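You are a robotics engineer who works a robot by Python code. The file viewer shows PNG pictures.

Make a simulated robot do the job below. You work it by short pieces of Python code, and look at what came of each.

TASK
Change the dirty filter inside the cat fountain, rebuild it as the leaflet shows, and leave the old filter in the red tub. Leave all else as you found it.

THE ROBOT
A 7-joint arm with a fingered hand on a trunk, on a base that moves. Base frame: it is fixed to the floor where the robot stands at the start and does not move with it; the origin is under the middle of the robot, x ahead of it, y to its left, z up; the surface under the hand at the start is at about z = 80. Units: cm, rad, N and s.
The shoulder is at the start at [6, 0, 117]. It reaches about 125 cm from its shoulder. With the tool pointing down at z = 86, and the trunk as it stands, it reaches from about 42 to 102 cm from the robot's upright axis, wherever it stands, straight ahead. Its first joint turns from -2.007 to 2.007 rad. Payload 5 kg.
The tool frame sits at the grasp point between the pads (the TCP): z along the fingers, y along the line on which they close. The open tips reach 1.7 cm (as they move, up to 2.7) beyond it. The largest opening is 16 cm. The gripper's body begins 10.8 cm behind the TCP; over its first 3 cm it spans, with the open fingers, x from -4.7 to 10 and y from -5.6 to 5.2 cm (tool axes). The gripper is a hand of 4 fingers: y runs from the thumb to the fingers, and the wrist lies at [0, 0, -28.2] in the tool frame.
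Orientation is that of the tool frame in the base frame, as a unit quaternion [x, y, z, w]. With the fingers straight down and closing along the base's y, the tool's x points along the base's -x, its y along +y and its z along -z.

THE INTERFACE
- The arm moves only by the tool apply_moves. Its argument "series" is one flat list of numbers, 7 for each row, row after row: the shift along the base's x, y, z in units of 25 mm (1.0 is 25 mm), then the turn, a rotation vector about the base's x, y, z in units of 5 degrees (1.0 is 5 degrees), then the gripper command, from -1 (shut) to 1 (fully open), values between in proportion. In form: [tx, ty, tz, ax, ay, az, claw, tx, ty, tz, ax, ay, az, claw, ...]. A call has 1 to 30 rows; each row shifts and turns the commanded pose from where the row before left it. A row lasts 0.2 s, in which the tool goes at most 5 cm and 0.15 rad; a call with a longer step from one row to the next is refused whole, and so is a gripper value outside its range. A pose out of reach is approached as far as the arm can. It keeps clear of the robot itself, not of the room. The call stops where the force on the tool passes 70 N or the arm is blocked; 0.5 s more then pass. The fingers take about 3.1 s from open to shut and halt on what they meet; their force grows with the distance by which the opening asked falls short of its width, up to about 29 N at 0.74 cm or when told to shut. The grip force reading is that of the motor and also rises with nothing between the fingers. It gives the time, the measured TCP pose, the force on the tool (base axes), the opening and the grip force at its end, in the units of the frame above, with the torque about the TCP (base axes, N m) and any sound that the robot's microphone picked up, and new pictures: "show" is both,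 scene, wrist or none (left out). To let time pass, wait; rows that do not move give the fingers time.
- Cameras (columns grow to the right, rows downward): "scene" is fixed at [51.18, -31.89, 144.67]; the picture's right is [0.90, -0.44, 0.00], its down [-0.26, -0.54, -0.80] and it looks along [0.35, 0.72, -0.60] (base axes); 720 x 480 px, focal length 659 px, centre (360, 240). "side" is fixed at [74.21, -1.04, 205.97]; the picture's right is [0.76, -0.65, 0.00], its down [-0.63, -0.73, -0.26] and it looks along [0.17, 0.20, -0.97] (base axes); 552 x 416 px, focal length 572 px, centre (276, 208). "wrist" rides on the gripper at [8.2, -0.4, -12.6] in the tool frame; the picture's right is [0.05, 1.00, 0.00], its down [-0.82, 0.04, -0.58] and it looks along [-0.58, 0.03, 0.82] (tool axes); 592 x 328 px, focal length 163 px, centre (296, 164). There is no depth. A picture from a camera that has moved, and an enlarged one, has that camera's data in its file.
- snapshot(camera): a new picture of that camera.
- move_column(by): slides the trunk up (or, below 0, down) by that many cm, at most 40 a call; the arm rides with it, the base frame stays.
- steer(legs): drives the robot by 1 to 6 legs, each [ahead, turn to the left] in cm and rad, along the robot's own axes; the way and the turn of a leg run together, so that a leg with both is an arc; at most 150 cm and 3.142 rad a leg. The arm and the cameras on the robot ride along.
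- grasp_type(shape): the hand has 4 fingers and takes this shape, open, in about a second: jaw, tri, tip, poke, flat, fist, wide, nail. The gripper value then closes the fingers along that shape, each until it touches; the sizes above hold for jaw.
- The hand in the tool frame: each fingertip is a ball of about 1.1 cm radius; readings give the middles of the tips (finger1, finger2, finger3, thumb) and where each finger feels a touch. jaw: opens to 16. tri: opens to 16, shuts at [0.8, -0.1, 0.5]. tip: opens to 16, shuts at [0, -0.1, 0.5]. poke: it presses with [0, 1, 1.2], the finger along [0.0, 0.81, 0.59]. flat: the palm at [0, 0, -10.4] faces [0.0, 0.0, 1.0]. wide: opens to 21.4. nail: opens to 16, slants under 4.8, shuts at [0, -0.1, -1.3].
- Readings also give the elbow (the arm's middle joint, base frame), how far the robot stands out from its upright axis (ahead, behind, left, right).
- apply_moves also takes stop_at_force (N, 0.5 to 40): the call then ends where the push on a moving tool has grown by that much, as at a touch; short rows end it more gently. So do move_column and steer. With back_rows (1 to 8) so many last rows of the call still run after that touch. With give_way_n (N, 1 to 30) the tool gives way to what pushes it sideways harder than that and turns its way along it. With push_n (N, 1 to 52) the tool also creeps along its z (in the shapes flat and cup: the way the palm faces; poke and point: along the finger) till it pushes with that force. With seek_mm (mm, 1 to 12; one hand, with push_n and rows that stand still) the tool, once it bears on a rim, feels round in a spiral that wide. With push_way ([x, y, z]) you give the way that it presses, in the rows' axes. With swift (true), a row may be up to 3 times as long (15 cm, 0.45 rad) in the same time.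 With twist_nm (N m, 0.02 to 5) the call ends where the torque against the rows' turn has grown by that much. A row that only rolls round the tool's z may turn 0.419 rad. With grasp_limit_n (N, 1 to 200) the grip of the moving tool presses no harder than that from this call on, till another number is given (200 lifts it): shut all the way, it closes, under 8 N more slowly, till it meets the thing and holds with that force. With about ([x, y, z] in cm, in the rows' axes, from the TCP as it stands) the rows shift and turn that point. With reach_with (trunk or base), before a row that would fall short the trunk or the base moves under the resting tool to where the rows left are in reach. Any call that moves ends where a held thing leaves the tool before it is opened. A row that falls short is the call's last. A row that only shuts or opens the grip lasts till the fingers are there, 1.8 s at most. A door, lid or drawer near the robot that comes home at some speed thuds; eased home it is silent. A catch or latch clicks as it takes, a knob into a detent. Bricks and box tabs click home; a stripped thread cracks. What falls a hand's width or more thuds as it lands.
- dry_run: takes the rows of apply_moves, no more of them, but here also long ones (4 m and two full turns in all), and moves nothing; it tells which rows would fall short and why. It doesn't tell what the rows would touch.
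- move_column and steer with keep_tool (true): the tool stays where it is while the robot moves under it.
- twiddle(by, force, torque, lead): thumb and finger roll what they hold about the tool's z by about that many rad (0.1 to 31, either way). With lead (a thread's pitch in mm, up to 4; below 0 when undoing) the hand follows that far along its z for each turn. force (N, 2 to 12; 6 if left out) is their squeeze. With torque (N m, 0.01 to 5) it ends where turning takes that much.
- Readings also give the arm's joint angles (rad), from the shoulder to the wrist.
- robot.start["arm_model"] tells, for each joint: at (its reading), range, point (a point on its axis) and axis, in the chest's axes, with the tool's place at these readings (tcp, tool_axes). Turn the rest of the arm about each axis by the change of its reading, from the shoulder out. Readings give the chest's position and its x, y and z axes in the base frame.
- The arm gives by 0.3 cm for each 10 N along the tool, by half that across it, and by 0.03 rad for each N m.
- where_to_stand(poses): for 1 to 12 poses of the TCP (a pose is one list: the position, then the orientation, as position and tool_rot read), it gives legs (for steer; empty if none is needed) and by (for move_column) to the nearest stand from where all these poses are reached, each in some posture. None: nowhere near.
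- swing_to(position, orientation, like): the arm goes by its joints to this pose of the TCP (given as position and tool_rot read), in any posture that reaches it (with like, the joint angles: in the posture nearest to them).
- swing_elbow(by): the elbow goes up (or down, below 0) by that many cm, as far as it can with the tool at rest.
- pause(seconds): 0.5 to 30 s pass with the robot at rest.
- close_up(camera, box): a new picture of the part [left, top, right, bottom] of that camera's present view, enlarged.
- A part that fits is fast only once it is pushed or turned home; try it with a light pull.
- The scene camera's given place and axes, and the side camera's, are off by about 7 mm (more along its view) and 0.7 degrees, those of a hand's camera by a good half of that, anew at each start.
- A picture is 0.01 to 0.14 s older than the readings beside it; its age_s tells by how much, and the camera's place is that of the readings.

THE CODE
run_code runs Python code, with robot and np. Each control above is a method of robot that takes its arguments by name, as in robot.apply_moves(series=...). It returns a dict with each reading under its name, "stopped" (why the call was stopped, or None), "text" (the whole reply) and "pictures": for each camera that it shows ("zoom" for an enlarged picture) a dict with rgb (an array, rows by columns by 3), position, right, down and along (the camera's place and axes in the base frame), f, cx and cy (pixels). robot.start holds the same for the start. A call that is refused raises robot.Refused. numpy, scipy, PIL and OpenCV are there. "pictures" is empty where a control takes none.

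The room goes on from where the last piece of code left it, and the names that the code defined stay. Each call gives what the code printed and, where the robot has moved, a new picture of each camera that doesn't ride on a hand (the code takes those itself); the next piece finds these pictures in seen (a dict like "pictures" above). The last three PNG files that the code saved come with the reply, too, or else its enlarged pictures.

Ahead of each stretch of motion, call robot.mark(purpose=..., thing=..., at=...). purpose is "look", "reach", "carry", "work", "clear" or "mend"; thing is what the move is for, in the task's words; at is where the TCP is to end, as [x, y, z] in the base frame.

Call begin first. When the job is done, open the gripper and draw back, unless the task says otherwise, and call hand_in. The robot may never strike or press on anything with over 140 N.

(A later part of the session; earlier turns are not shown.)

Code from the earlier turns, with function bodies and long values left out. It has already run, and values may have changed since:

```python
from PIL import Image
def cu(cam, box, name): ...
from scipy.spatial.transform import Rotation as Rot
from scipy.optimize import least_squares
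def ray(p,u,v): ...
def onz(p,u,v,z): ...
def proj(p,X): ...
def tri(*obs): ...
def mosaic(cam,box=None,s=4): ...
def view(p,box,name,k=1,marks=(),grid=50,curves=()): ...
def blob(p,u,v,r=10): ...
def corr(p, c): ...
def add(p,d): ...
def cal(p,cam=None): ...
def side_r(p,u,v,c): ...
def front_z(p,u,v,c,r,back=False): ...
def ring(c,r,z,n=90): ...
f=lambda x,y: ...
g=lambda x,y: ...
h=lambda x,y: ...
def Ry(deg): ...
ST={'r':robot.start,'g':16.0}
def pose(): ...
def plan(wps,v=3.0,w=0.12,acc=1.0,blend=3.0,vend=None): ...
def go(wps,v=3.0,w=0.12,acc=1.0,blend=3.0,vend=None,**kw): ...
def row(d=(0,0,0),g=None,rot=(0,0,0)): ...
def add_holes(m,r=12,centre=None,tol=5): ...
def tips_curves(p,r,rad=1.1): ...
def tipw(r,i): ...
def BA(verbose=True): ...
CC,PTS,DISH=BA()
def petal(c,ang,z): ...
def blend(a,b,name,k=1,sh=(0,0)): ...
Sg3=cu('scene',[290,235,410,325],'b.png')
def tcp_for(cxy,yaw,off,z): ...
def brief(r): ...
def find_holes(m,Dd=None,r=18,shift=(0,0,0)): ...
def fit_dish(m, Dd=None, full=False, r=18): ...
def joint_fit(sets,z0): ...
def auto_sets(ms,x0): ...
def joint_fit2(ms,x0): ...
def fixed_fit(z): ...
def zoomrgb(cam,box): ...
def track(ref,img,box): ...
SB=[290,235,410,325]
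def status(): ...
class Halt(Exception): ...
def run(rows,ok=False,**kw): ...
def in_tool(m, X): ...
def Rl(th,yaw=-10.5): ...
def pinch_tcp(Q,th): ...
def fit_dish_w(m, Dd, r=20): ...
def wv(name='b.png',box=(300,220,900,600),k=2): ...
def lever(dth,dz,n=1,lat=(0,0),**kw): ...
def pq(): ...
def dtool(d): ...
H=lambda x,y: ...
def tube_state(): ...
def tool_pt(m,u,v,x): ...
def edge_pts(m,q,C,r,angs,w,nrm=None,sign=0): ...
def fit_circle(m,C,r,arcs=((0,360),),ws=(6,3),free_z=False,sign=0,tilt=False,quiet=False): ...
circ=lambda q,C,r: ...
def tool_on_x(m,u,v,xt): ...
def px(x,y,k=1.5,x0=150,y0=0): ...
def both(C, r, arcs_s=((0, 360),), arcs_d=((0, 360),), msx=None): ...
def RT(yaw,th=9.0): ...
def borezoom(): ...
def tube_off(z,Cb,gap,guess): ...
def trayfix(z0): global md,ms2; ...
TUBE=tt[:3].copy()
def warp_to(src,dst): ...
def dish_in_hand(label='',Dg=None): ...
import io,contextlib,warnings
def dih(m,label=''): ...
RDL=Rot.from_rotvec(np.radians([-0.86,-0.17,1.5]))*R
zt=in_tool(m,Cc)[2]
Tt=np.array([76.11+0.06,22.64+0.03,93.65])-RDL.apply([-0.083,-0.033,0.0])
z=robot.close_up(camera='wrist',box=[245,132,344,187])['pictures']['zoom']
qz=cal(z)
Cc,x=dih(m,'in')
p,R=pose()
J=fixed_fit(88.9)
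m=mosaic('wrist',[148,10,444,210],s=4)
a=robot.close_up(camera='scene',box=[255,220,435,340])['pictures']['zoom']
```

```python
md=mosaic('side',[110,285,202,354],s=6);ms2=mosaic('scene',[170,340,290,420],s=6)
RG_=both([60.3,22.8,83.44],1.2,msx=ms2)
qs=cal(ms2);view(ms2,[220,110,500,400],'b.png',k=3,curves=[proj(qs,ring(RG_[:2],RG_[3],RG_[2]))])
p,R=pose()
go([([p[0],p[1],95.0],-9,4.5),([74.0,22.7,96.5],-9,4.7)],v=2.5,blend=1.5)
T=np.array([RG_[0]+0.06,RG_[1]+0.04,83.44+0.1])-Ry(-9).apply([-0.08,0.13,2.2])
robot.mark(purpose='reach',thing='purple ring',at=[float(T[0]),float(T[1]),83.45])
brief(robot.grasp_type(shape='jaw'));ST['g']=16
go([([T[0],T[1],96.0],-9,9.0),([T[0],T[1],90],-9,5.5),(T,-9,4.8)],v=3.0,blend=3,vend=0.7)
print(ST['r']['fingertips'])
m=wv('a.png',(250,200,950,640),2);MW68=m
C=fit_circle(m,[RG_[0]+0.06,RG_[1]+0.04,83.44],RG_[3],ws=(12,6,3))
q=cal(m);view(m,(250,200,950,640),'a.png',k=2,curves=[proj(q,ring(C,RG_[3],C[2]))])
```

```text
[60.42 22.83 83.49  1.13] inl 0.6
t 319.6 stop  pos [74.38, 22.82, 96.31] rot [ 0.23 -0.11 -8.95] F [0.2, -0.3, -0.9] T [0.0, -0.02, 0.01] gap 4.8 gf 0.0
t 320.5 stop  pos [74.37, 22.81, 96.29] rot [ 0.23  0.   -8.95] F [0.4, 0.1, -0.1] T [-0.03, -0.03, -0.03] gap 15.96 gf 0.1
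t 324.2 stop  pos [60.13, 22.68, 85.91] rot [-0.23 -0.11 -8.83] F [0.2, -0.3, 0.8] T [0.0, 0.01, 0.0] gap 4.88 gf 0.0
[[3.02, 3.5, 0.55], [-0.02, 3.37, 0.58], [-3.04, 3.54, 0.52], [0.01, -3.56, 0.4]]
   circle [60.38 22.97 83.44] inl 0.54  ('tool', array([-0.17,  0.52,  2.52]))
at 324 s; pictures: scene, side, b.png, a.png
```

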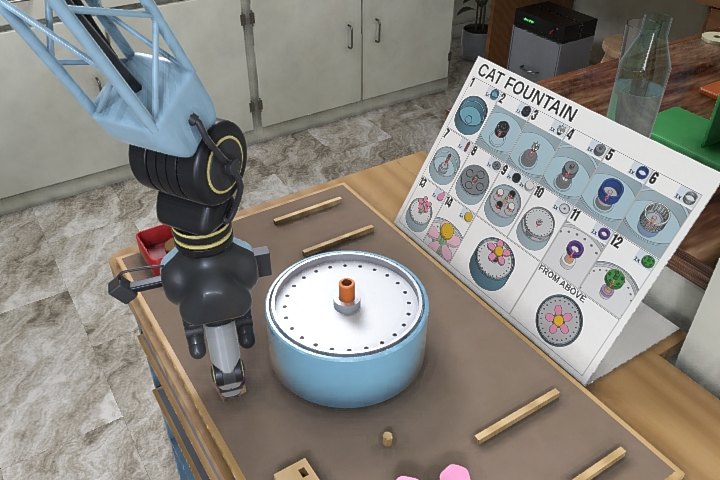

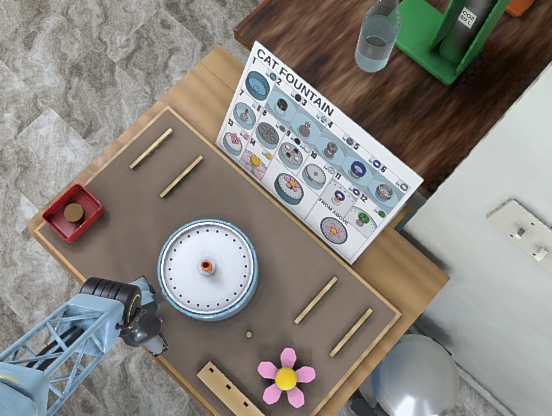

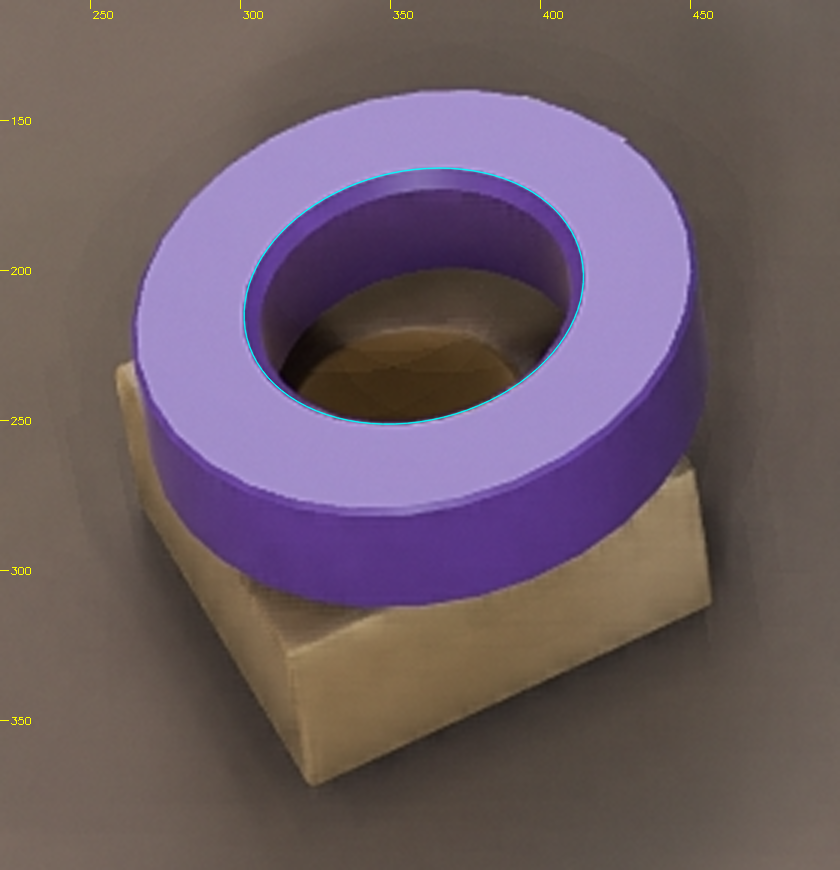

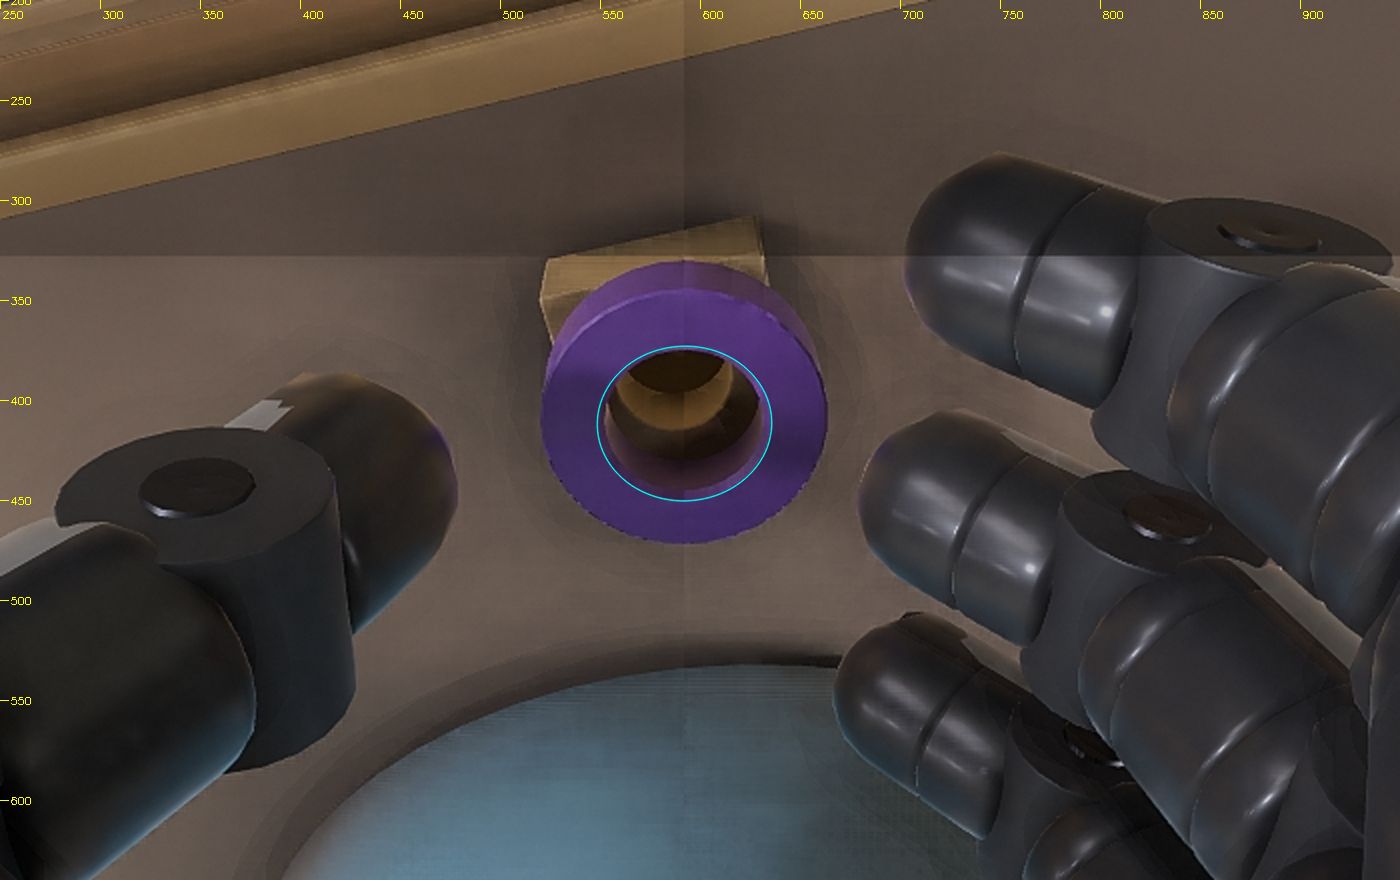

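```python
t=dtool([-0.1,0.39,2.52])
go([(dtool([-0.1,0.39,1.0]),None,4.7),(t,None,4.4)],v=0.9,blend=0.5)
print(ST['r']['fingertips'],ST['r'].get('touch'))
m=wv('a.png',(250,200,950,640),2);MW69=m
C=fit_circle(m,[60.4,22.95,83.44],1.85,arcs=((-90,70),),ws=(12,6,3))
C=fit_circle(m,C,1.12,ws=(6,3),free_z=True)
q=cal(m);view(m,(250,200,950,640),'a.png',k=2,curves=[proj(q,ring(C,1.12,C[2])),proj(q,ring(C,1.85,C[2]))])
```

```text
t 325.5 stop  pos [60.27, 23.03, 83.37] rot [-0.23 -0.11 -8.95] F [1.0, 0.0, 0.7] T [0.0, 0.0, 0.02] gap 4.31 gf 0.1
[[2.94, 3.23, 0.72], [-0.04, 3.22, 0.58], [-2.95, 3.33, 0.63], [-0.02, -3.3, 0.43]] None
   circle [60.3  22.95 83.44] inl 0.98  ('tool', array([ 0.  ,  0.14, -0.16]))
   circle [61.07 22.86 82.18] inl 0.98  ('tool', array([-0.76,  0.17,  1.1 ]))
at 326 s; pictures: scene, side, a.png
```

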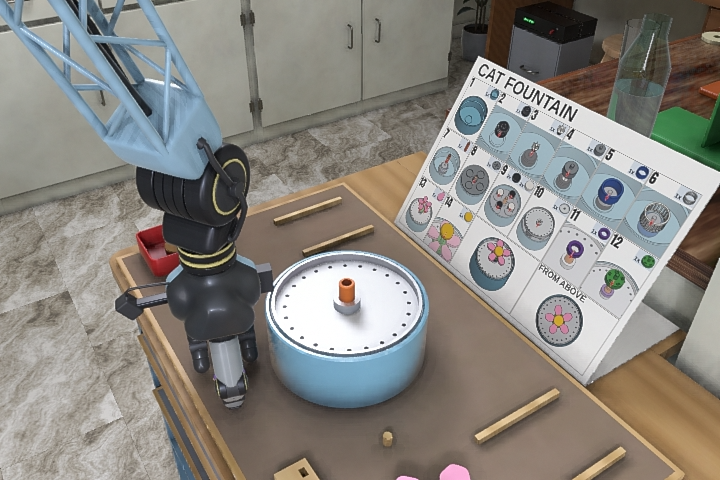

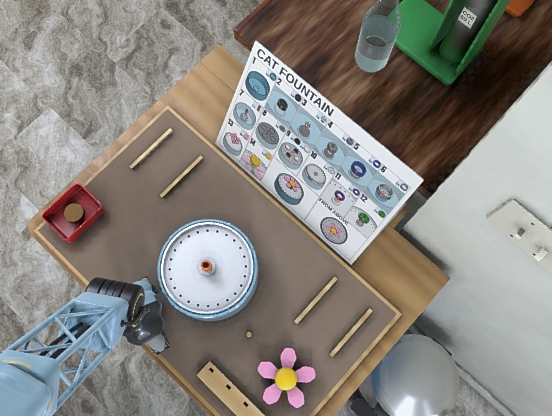

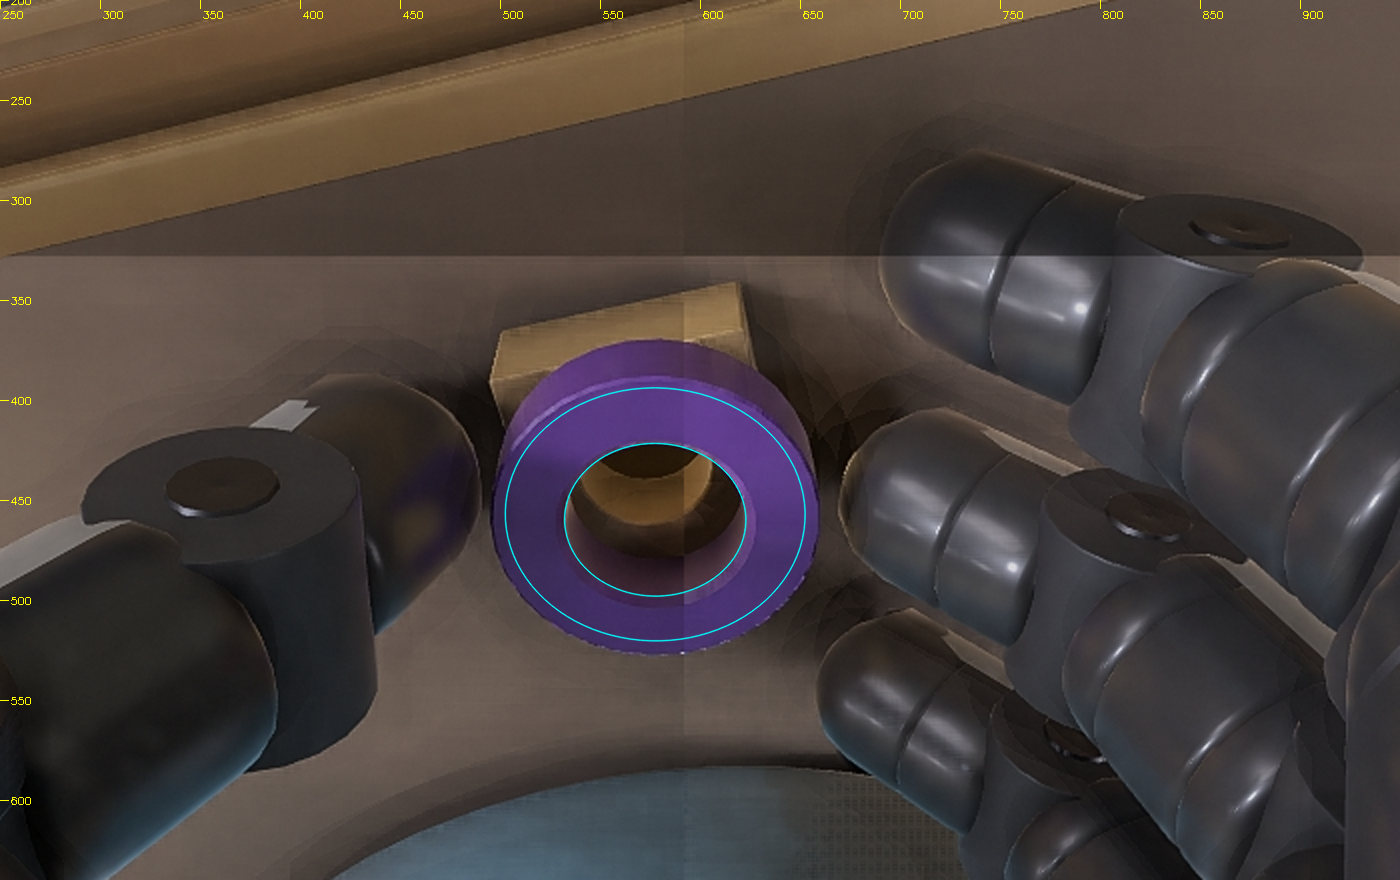

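```python
run([row(g=3.7),row(g=2.9),row(g=2.9),row(g=2.9)],ok=True,grasp_limit_n=10)
print(ST['r']['fingertips'],ST['r'].get('touch'))
assert ST['r']['grasp_force']>6 and ST['r']['finger_gap']>2.9
p,R=pose()
T=np.array([76.11+0.06,22.64+0.04,93.95])-Ry(-9).apply([-0.03,0.14,0])
robot.mark(purpose='carry',thing='purple ring',at=[float(T[0]),float(T[1]),91.1])
go([([p[0],p[1],95.5],-9),([T[0],T[1],96.2],-9),(T,-9)],v=3.0,blend=3.0,vend=0.4)
print(ST['r']['fingertips'],ST['r'].get('touch'))
m=wv('a.png',(250,200,950,640),2);MW70=m
C=fit_circle(m,dtool([-0.03,0.14,-0.16])-[0,0,0.08],1.85,arcs=((-70,50),),ws=(10,6,3))
q=cal(m);view(m,(400,300,760,580),'a.png',k=3.5,curves=[proj(q,ring(C,1.85,C[2])),proj(q,ring(C,1.02,C[2]-0.9))])
a=robot.close_up(camera='scene',box=[290,235,410,315])['pictures']['zoom'];Image.fromarray(a['rgb']).resize((1440,960),Image.BICUBIC).save('b.png')
```

```text
t 327.6 stop  pos [60.26, 23.01, 83.39] rot [-0.23 -0.11 -8.95] F [-0.3, -0.8, 0.9] T [-0.01, 0.02, 0.03] gap 3.13 gf 9.9
    {'mean force': [-0.01, -0.41, 0.16], 'touch': [None, [-0.07, 2.08, 0.59], None, [0.06, -1.57, 0.4]]}
[[2.99, 2.15, 0.49], [0.02, 2.94, 0.72], [-3.02, 2.17, 0.52], [0.05, -2.61, 0.25]] [None, [-0.07, 2.08, 0.59], None, [0.06, -1.57, 0.4]]
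t 331.1 stop  pos [76.23, 22.51, 93.99] rot [ 0.    0.   -9.06] F [0.3, 0.1, -0.4] T [0.01, 0.02, 0.02] gap 2.94 gf 1.9
    {'touch': [None, [0.03, 2.03, 0.71], None, [0.07, -1.71, 0.46]]}
[[2.94, 2.34, 0.65], [0.02, 2.94, 0.72], [-3.04, 2.45, 0.53], [0.04, -2.82, 0.4]] [None, [0.03, 2.03, 0.71], None, [0.07, -1.71, 0.46]]
   circle [76.08 22.63 94.07] inl 1.0  ('tool', array([ 0.01,  0.31, -0.11]))
at 331 s; pictures: scene, side, a.png, b.png
```

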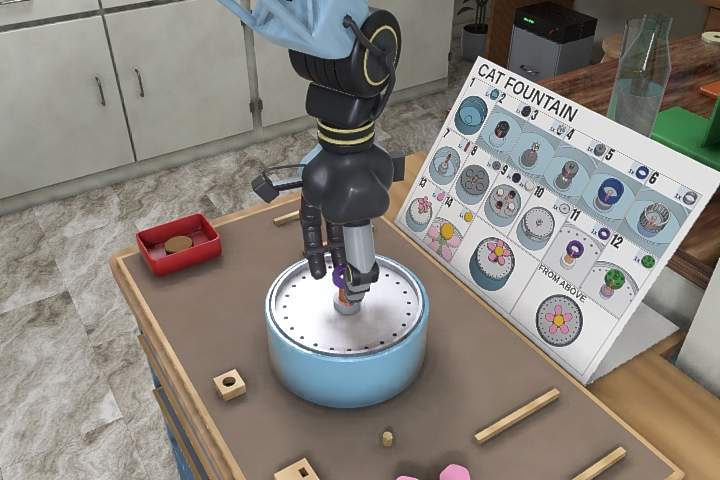

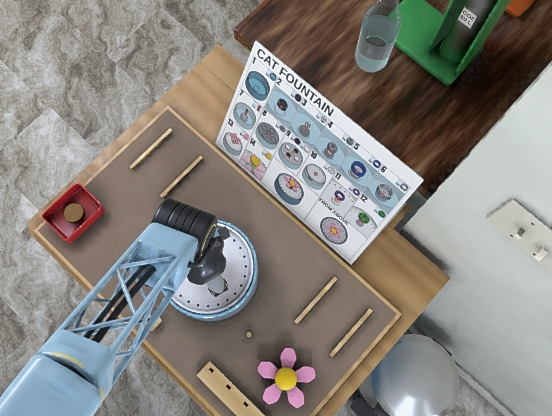

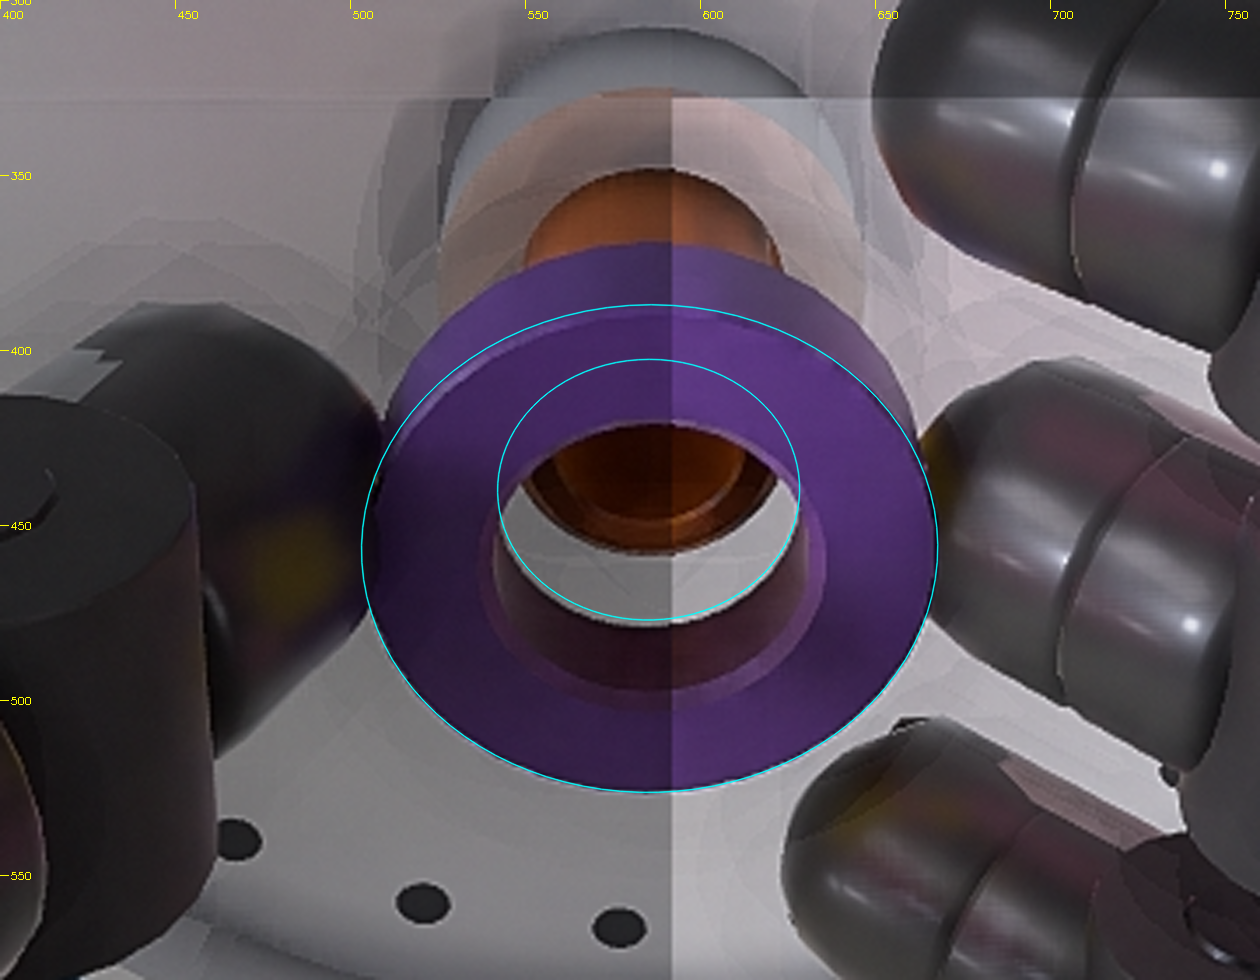

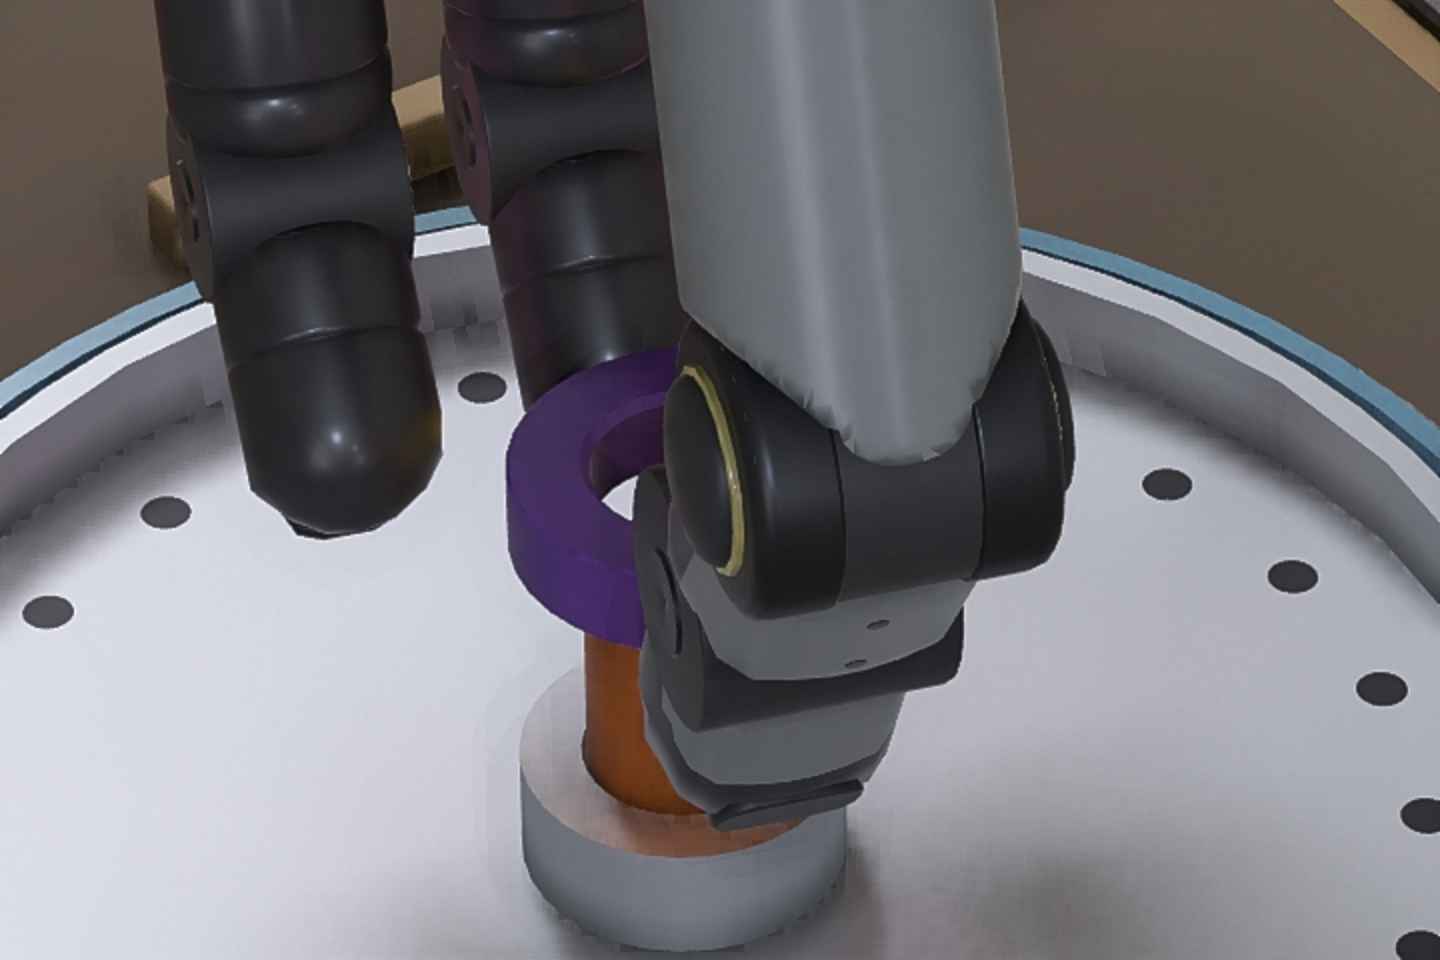

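```python
run([row(g=2.2),row(g=2.2)],ok=True,grasp_limit_n=10)
print(ST['r']['fingertips'],ST['r'].get('touch'))
def ring_off():
    m=wv('a.png',(250,200,950,640),2);p,R=pose()
    C=fit_circle(m,dtool([0.0,0.25,-0.12])-[0,0,0.08],1.85,arcs=((-70,50),),ws=(10,6,3))
    C2=fit_circle(m,C,1.85,arcs=((-70,50),(130,215)),ws=(3,2),free_z=True,tilt=True)
    J=fixed_fit(88.88)
    mm=mosaic('wrist',[148,10,444,210],s=4)
    with contextlib.redirect_stdout(io.StringIO()): x=fit_dish_w(mm,np.r_[76.2,22.68,88.8,7.77,DISH[4]])
    Dc=np.array([76.2,22.68,88.8])+x[:3];Tt=Dc+(TUBE-J[:3])
    print('tube top in tool',in_tool(mm,Tt).round(2),'ring',in_tool(m,C).round(2),'offset',(Tt-C).round(2))
    q=cal(m);view(m,(400,300,760,580),'a.png',k=3.5,curves=[proj(q,ring(C,1.85,C[2])),proj(q,ring(Tt,0.84,Tt[2]))])
    return Tt-C
d=ring_off()
```

```text
t 331.9 stop  pos [76.23, 22.54, 93.97] rot [ 0.    0.   -9.06] F [0.7, -0.6, -0.5] T [-0.01, 0.0, -0.01] gap 2.65 gf 10.0
    {'mean force': [0.14, 0.35, -0.14], 'touch': [None, [-0.03, 2.17, 0.62], None, [0.0, -1.57, 0.47]]}
[[2.93, 2.08, 0.52], [0.02, 2.94, 0.72], [-3.02, 1.98, 0.54], [0.01, -2.63, 0.4]] [None, [-0.03, 2.17, 0.62], None, [0.0, -1.57, 0.47]]
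   circle [76.15 22.76 94.01] inl 0.95  ('tool', array([-0.03,  0.42, -0.07]))
   circle [76.16 22.82 94.  ] inl 0.9 ('tilt', array([-3.5,  0.7])) ('tool', array([-0.04,  0.49, -0.06]))
n [19, 13] [76.139 22.671 88.883] [-0.14  0.04  0.06] rms 0.17
tube top in tool [0.02 0.3  1.46] ring [-0.03  0.42 -0.07] offset [-0.07 -0.12 -1.53]
at 332 s; pictures: scene, side, a.png
```

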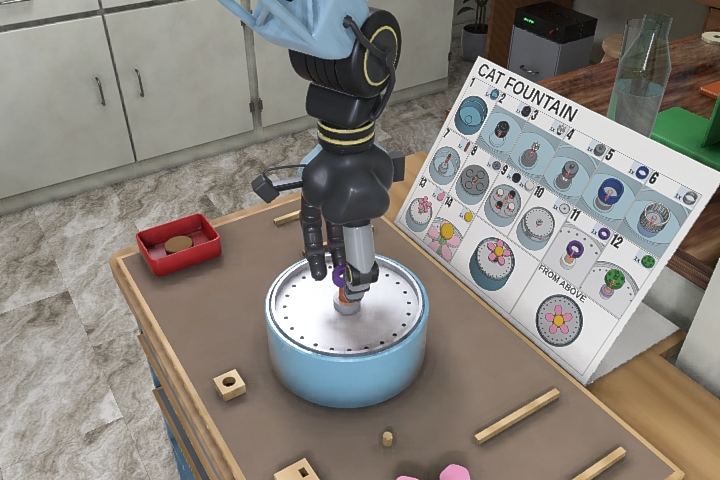

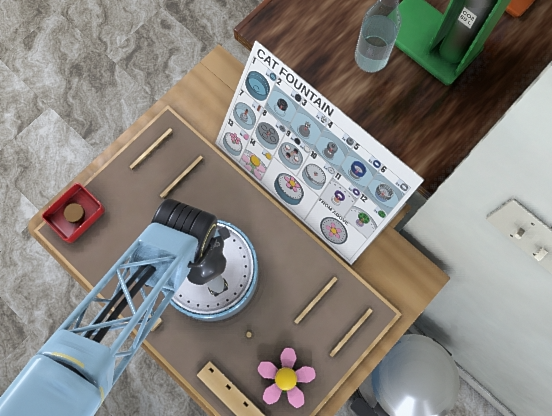

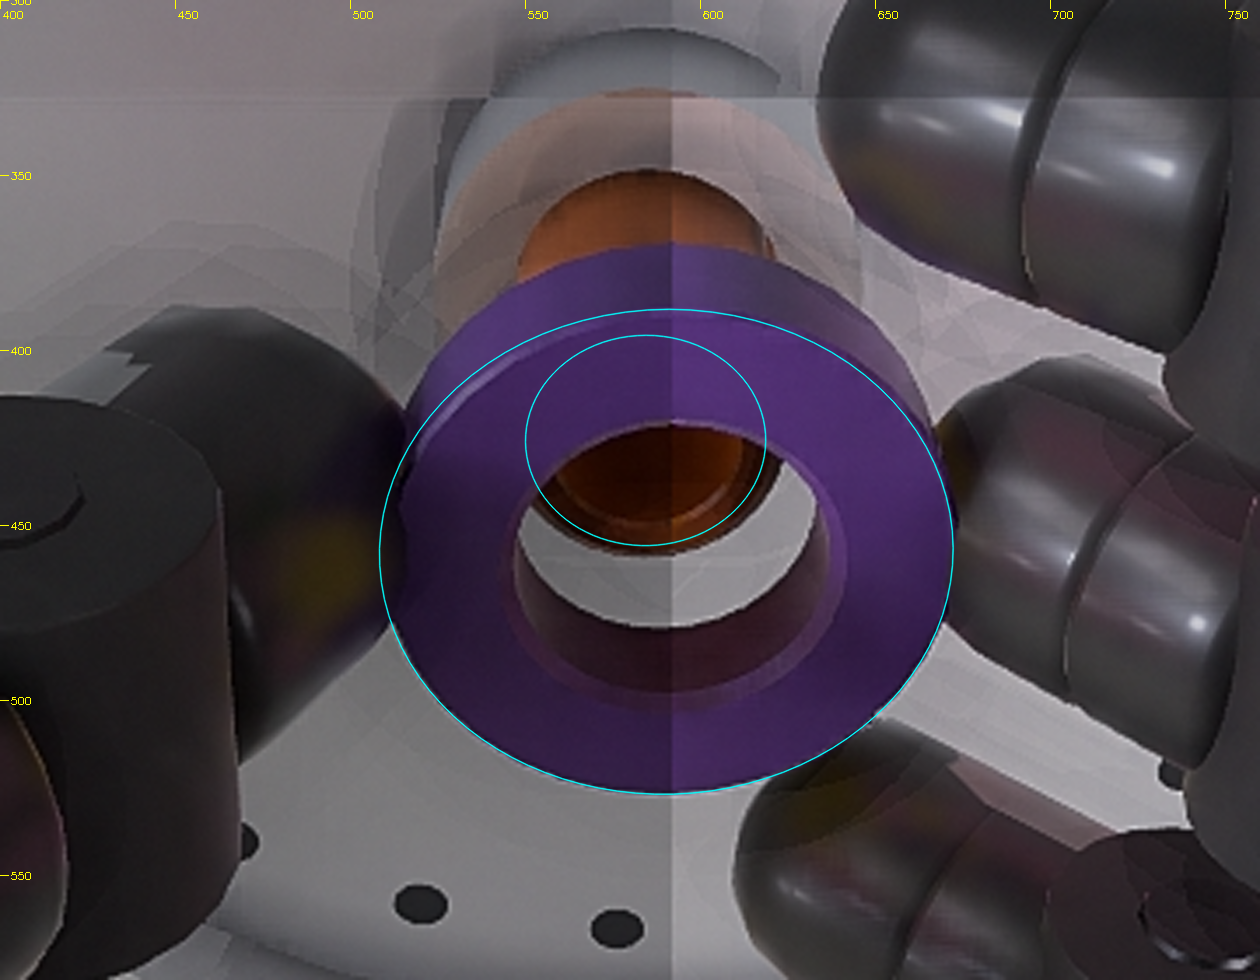

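```python
run([row((-0.035,-0.06,-0.15),rot=(1.2,-0.2,0)),row((-0.025,-0.05,-0.15),rot=(1.2,-0.2,0))]+[row((0,0,-0.2))]*5,stop_at_force=2.5)
print(ST['r']['fingertips'],ST['r'].get('touch'))
if not ST['r']['stopped']:
    run([row((0,0,-0.3))]*4+[row((0,0,-0.15))]*6,stop_at_force=4.0)
    print(ST['r']['fingertips'],ST['r'].get('touch'))
m=wv('a.png',(400,300,760,580),3.5);MW71=m
im=zoomrgb('scene',SB);Image.fromarray(np.hstack([Sg3['rgb'],im])).save('b.png')
```

```text
t 333.7 stop stopped in row 6: the force on the tool changed by as much as was aske pos [75.96, 22.38, 93.29] rot [ 2.41 -0.46 -9.06] F [-0.8, -0.9, 0.1] T [-0.01, 0.03, -0.01] gap 2.68 gf 9.8
    {'touch': [None, [0.02, 2.12, 0.7], None, [0.0, -1.57, 0.43]]}
[[2.93, 2.08, 0.52], [0.02, 2.94, 0.72], [-3.05, 1.87, 0.56], [0.01, -2.63, 0.4]] [None, [0.02, 2.12, 0.7], None, [0.0, -1.57, 0.43]]
at 334 s; pictures: scene, side, a.png, b.png
```

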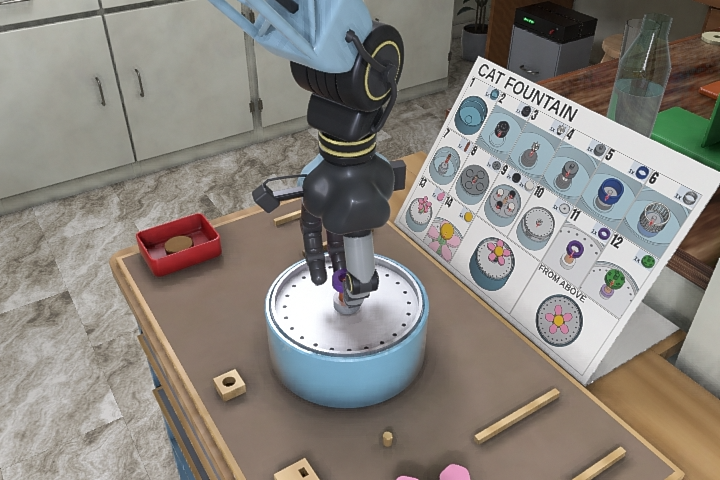

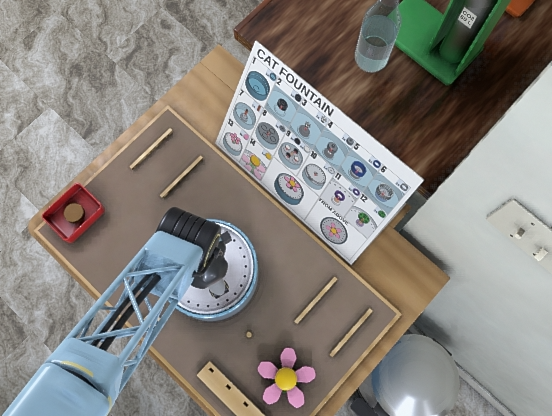

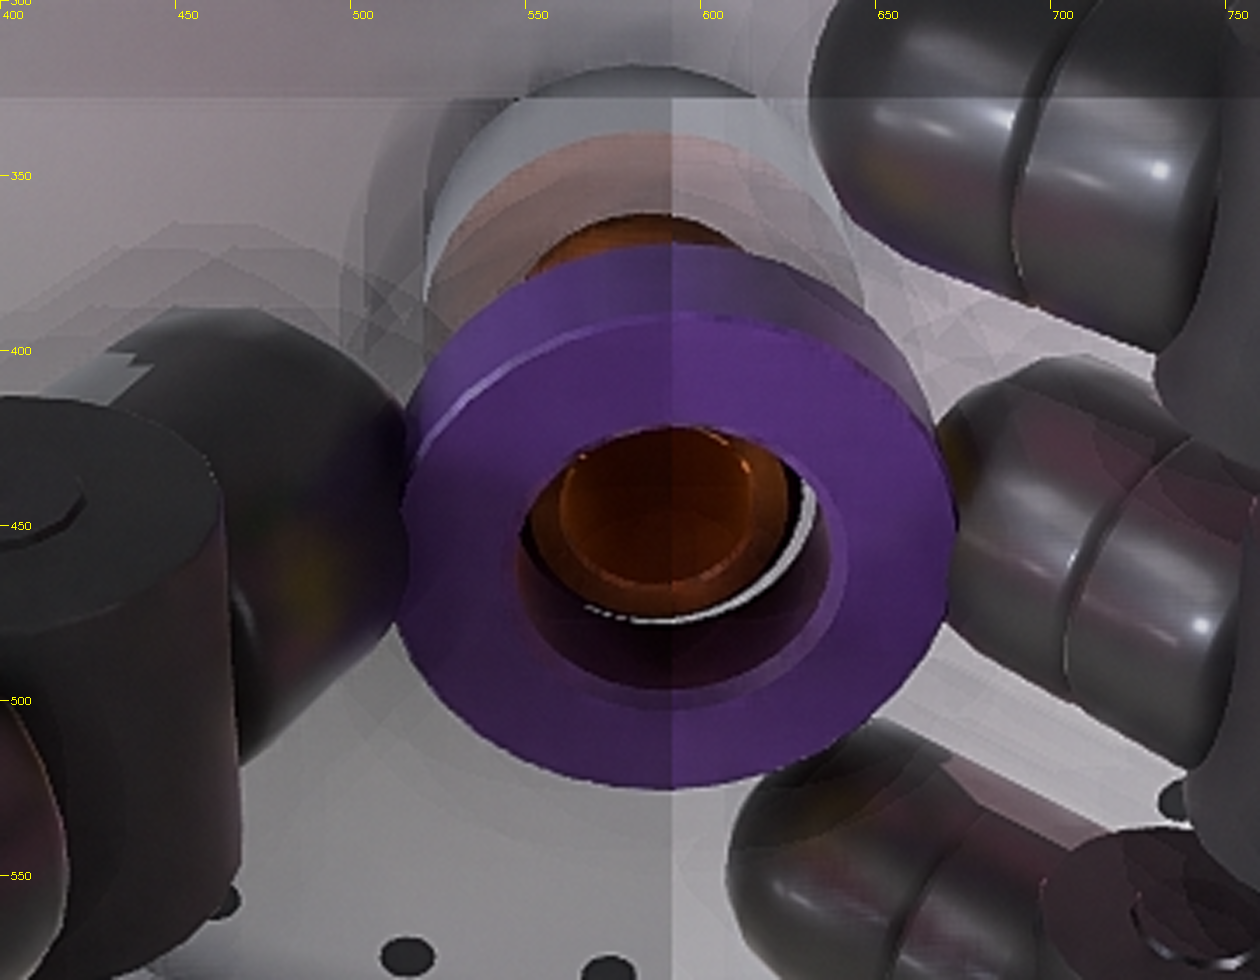

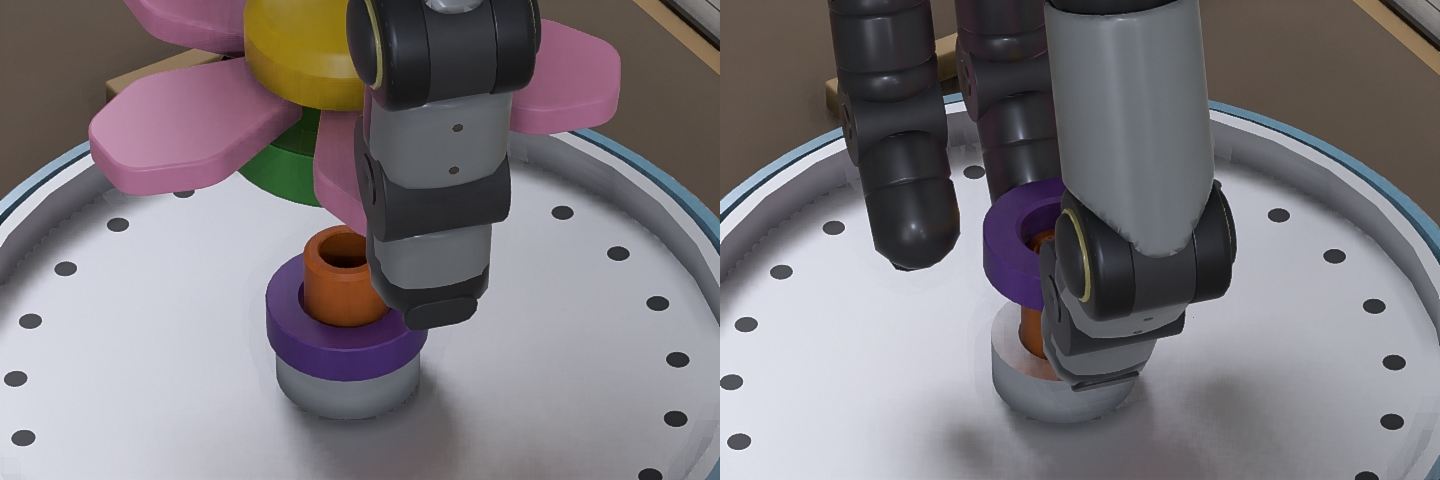

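```python
z=borezoom();qz=cal(z);p,R=pose()
m=MW71
C=fit_circle(m,dtool([0.0,0.42,-0.07])-[0,0,0.08],1.85,arcs=((-70,50),),ws=(10,6,3))
# ring pose from its top face (outer 1.83, inner 1.13) and the lower outer edge
def fit_ring(m,C):
    q=cal(m);x=np.r_[C,0,0]
    specs=[(1.84,0.0,((-75,55),(125,220))),(1.13,0.0,((-80,60),)),(1.87,-0.97,((125,215),))]
    for w in (5,3,2):
        obs=[]
        for r,dz,arcs in specs:
            angs=np.radians(np.concatenate([np.arange(a,b,3.) for a,b in arcs]));nr=np.array([x[3],x[4],0]);n=Rot.from_rotvec(nr).apply([0,0,1])
            E,_=edge_pts(m,q,x[:3]+dz*n,r,angs,w,nr);obs.append((r,dz,np.array([ray(q,*e)[1] for e in E])))
        o=q['position']
        def rs(x):
            n=Rot.from_rotvec([x[3],x[4],0]).apply([0,0,1]);out=[]
            for r,dz,Ds in obs:
                Cc=x[:3]+dz*n;X=o+Ds*(((Cc-o)@n)/(Ds@n))[:,None];out.append(np.linalg.norm(X-Cc,axis=1)-r)
            return np.concatenate(out)
        s=least_squares(rs,x,loss='cauchy',f_scale=0.015);x=s.x
    n=Rot.from_rotvec([x[3],x[4],0]).apply([0,0,1])
    print('ring top',x[:3].round(2),'tilt',np.degrees(x[3:]).round(1),'inl',np.mean(abs(s.fun)<0.03).round(2),'tool',in_tool(m,x[:3]).round(2),'bottom',(x[:3]-n).round(2))
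    return x
xr=fit_ring(m,C);fit_ring(MW69,np.array([60.3,22.95,83.44]))
Tt=fit_circle(m,[76.1,22.65,92.5],0.63,arcs=((-90,90),),ws=(8,4,3),free_z=False)
view(z,[215,80,395,250],'a.png',k=6,grid=20)
```

```text
circle [76.01 22.79 93.3 ] inl 0.98  ('tool', array([ 0.09,  0.46, -0.19]))
ring top [76.2  22.81 93.11] tilt [-1.3  1. ] inl 0.89 tool [-0.1  0.5  0. ] bottom [76.19 22.78 92.11]
ring top [60.4  22.95 83.31] tilt [-1.1 -1.6] inl 0.88 tool [-0.09  0.15 -0.03] bottom [60.42 22.93 82.31]
   circle [76.06 22.7  92.5 ] inl 0.83  ('tool', array([0.03, 0.34, 0.6 ]))
at 334 s; pictures: a.png
```

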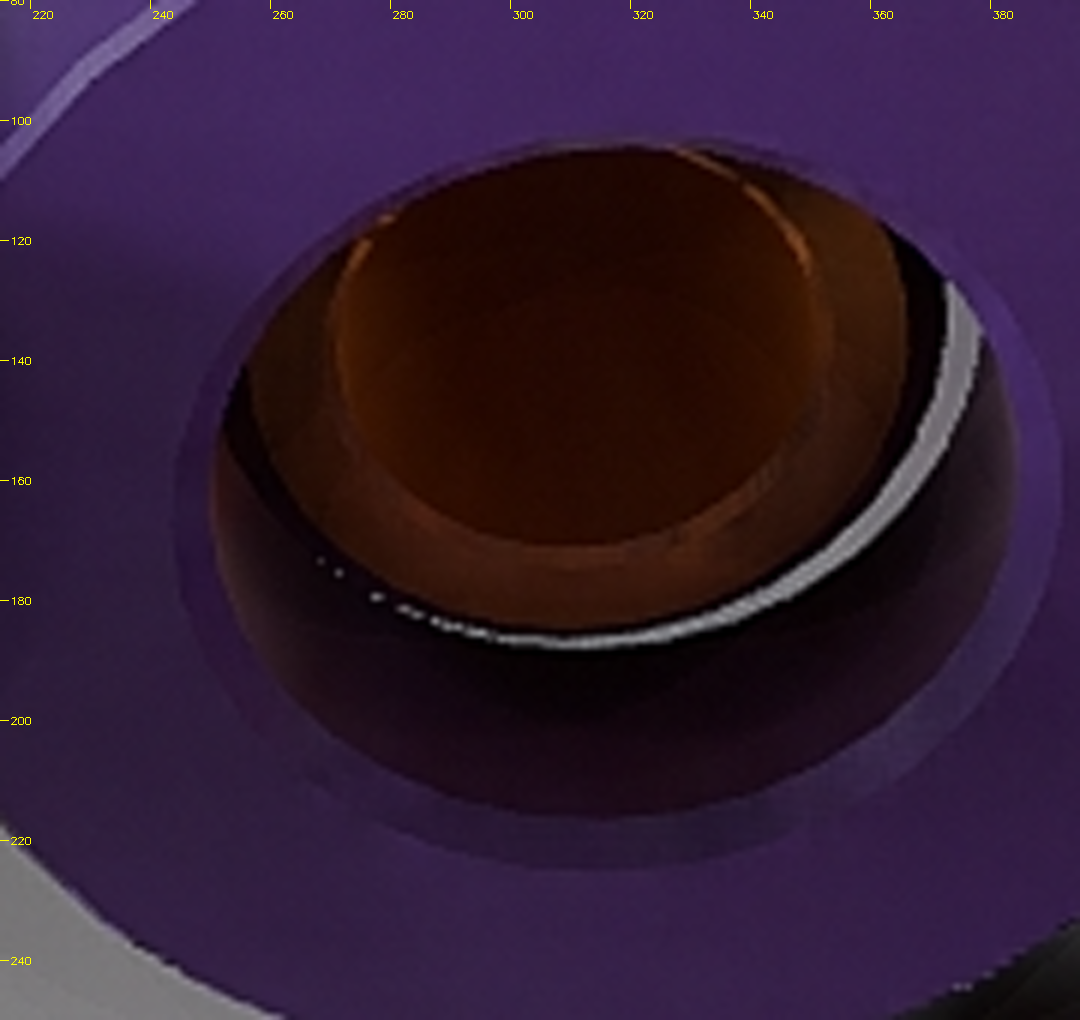

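```python
run([row((-0.03,-0.05,-0.05),rot=(0.6,0,0)),row((-0.01,-0.03,-0.15))]+[row((0,0,-0.22))]*4,stop_at_force=3.0)
print(ST['r']['fingertips'],ST['r'].get('touch'))
if not ST['r']['stopped']:
    robot.mark(purpose='work',thing='purple ring',at=[76.1,22.4,91.1])
    run([row((0,0,-0.25))]*2+[row((0,0,-0.15))]*7,stop_at_force=4.0)
    print(ST['r']['fingertips'],ST['r'].get('touch'))
m=wv('a.png',(400,300,760,580),3.5);MW72=m
xr=fit_ring(m,dtool([-0.1,0.5,0.0])-[0,0,0.15])
im=zoomrgb('scene',SB);Image.fromarray(np.hstack([Sg3['rgb'],im])).save('b.png')
```

```text
t 335.4 stop  pos [76.01, 22.32, 92.19] rot [ 2.98  0.   -9.06] F [-0.2, 0.5, 0.3] T [-0.01, 0.0, -0.02] gap 2.68 gf 10.4
    {'touch': [None, [-0.01, 2.02, 0.72], None, [0.06, -1.61, 0.36]]}
[[2.93, 2.08, 0.52], [0.02, 2.94, 0.72], [-3.05, 1.87, 0.56], [0.01, -2.63, 0.4]] [None, [-0.01, 2.02, 0.72], None, [0.06, -1.61, 0.36]]
t 337.6 stop stopped in row 8: the force on the tool changed by as much as was aske pos [76.0, 22.2, 91.12] rot [ 2.98 -0.11 -9.06] F [-0.2, 0.6, 1.0] T [-0.03, 0.02, 0.0] gap 2.68 gf 9.8
    {'touch': [None, [-0.02, 2.13, 0.63], None, [0.01, -1.6, 0.35]], 'heard': 'snap'}
[[2.93, 2.08, 0.52], [0.02, 2.94, 0.72], [-3.05, 1.87, 0.56], [0.01, -2.63, 0.4]] [None, [-0.02, 2.13, 0.63], None, [0.01, -1.6, 0.35]]
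ring top [76.19 22.67 91.15] tilt [-2.  -2.2] inl 0.59 tool [-0.09  0.51 -0.03] bottom [76.23 22.63 90.15]
at 338 s; pictures: scene, side, a.png, b.png
```

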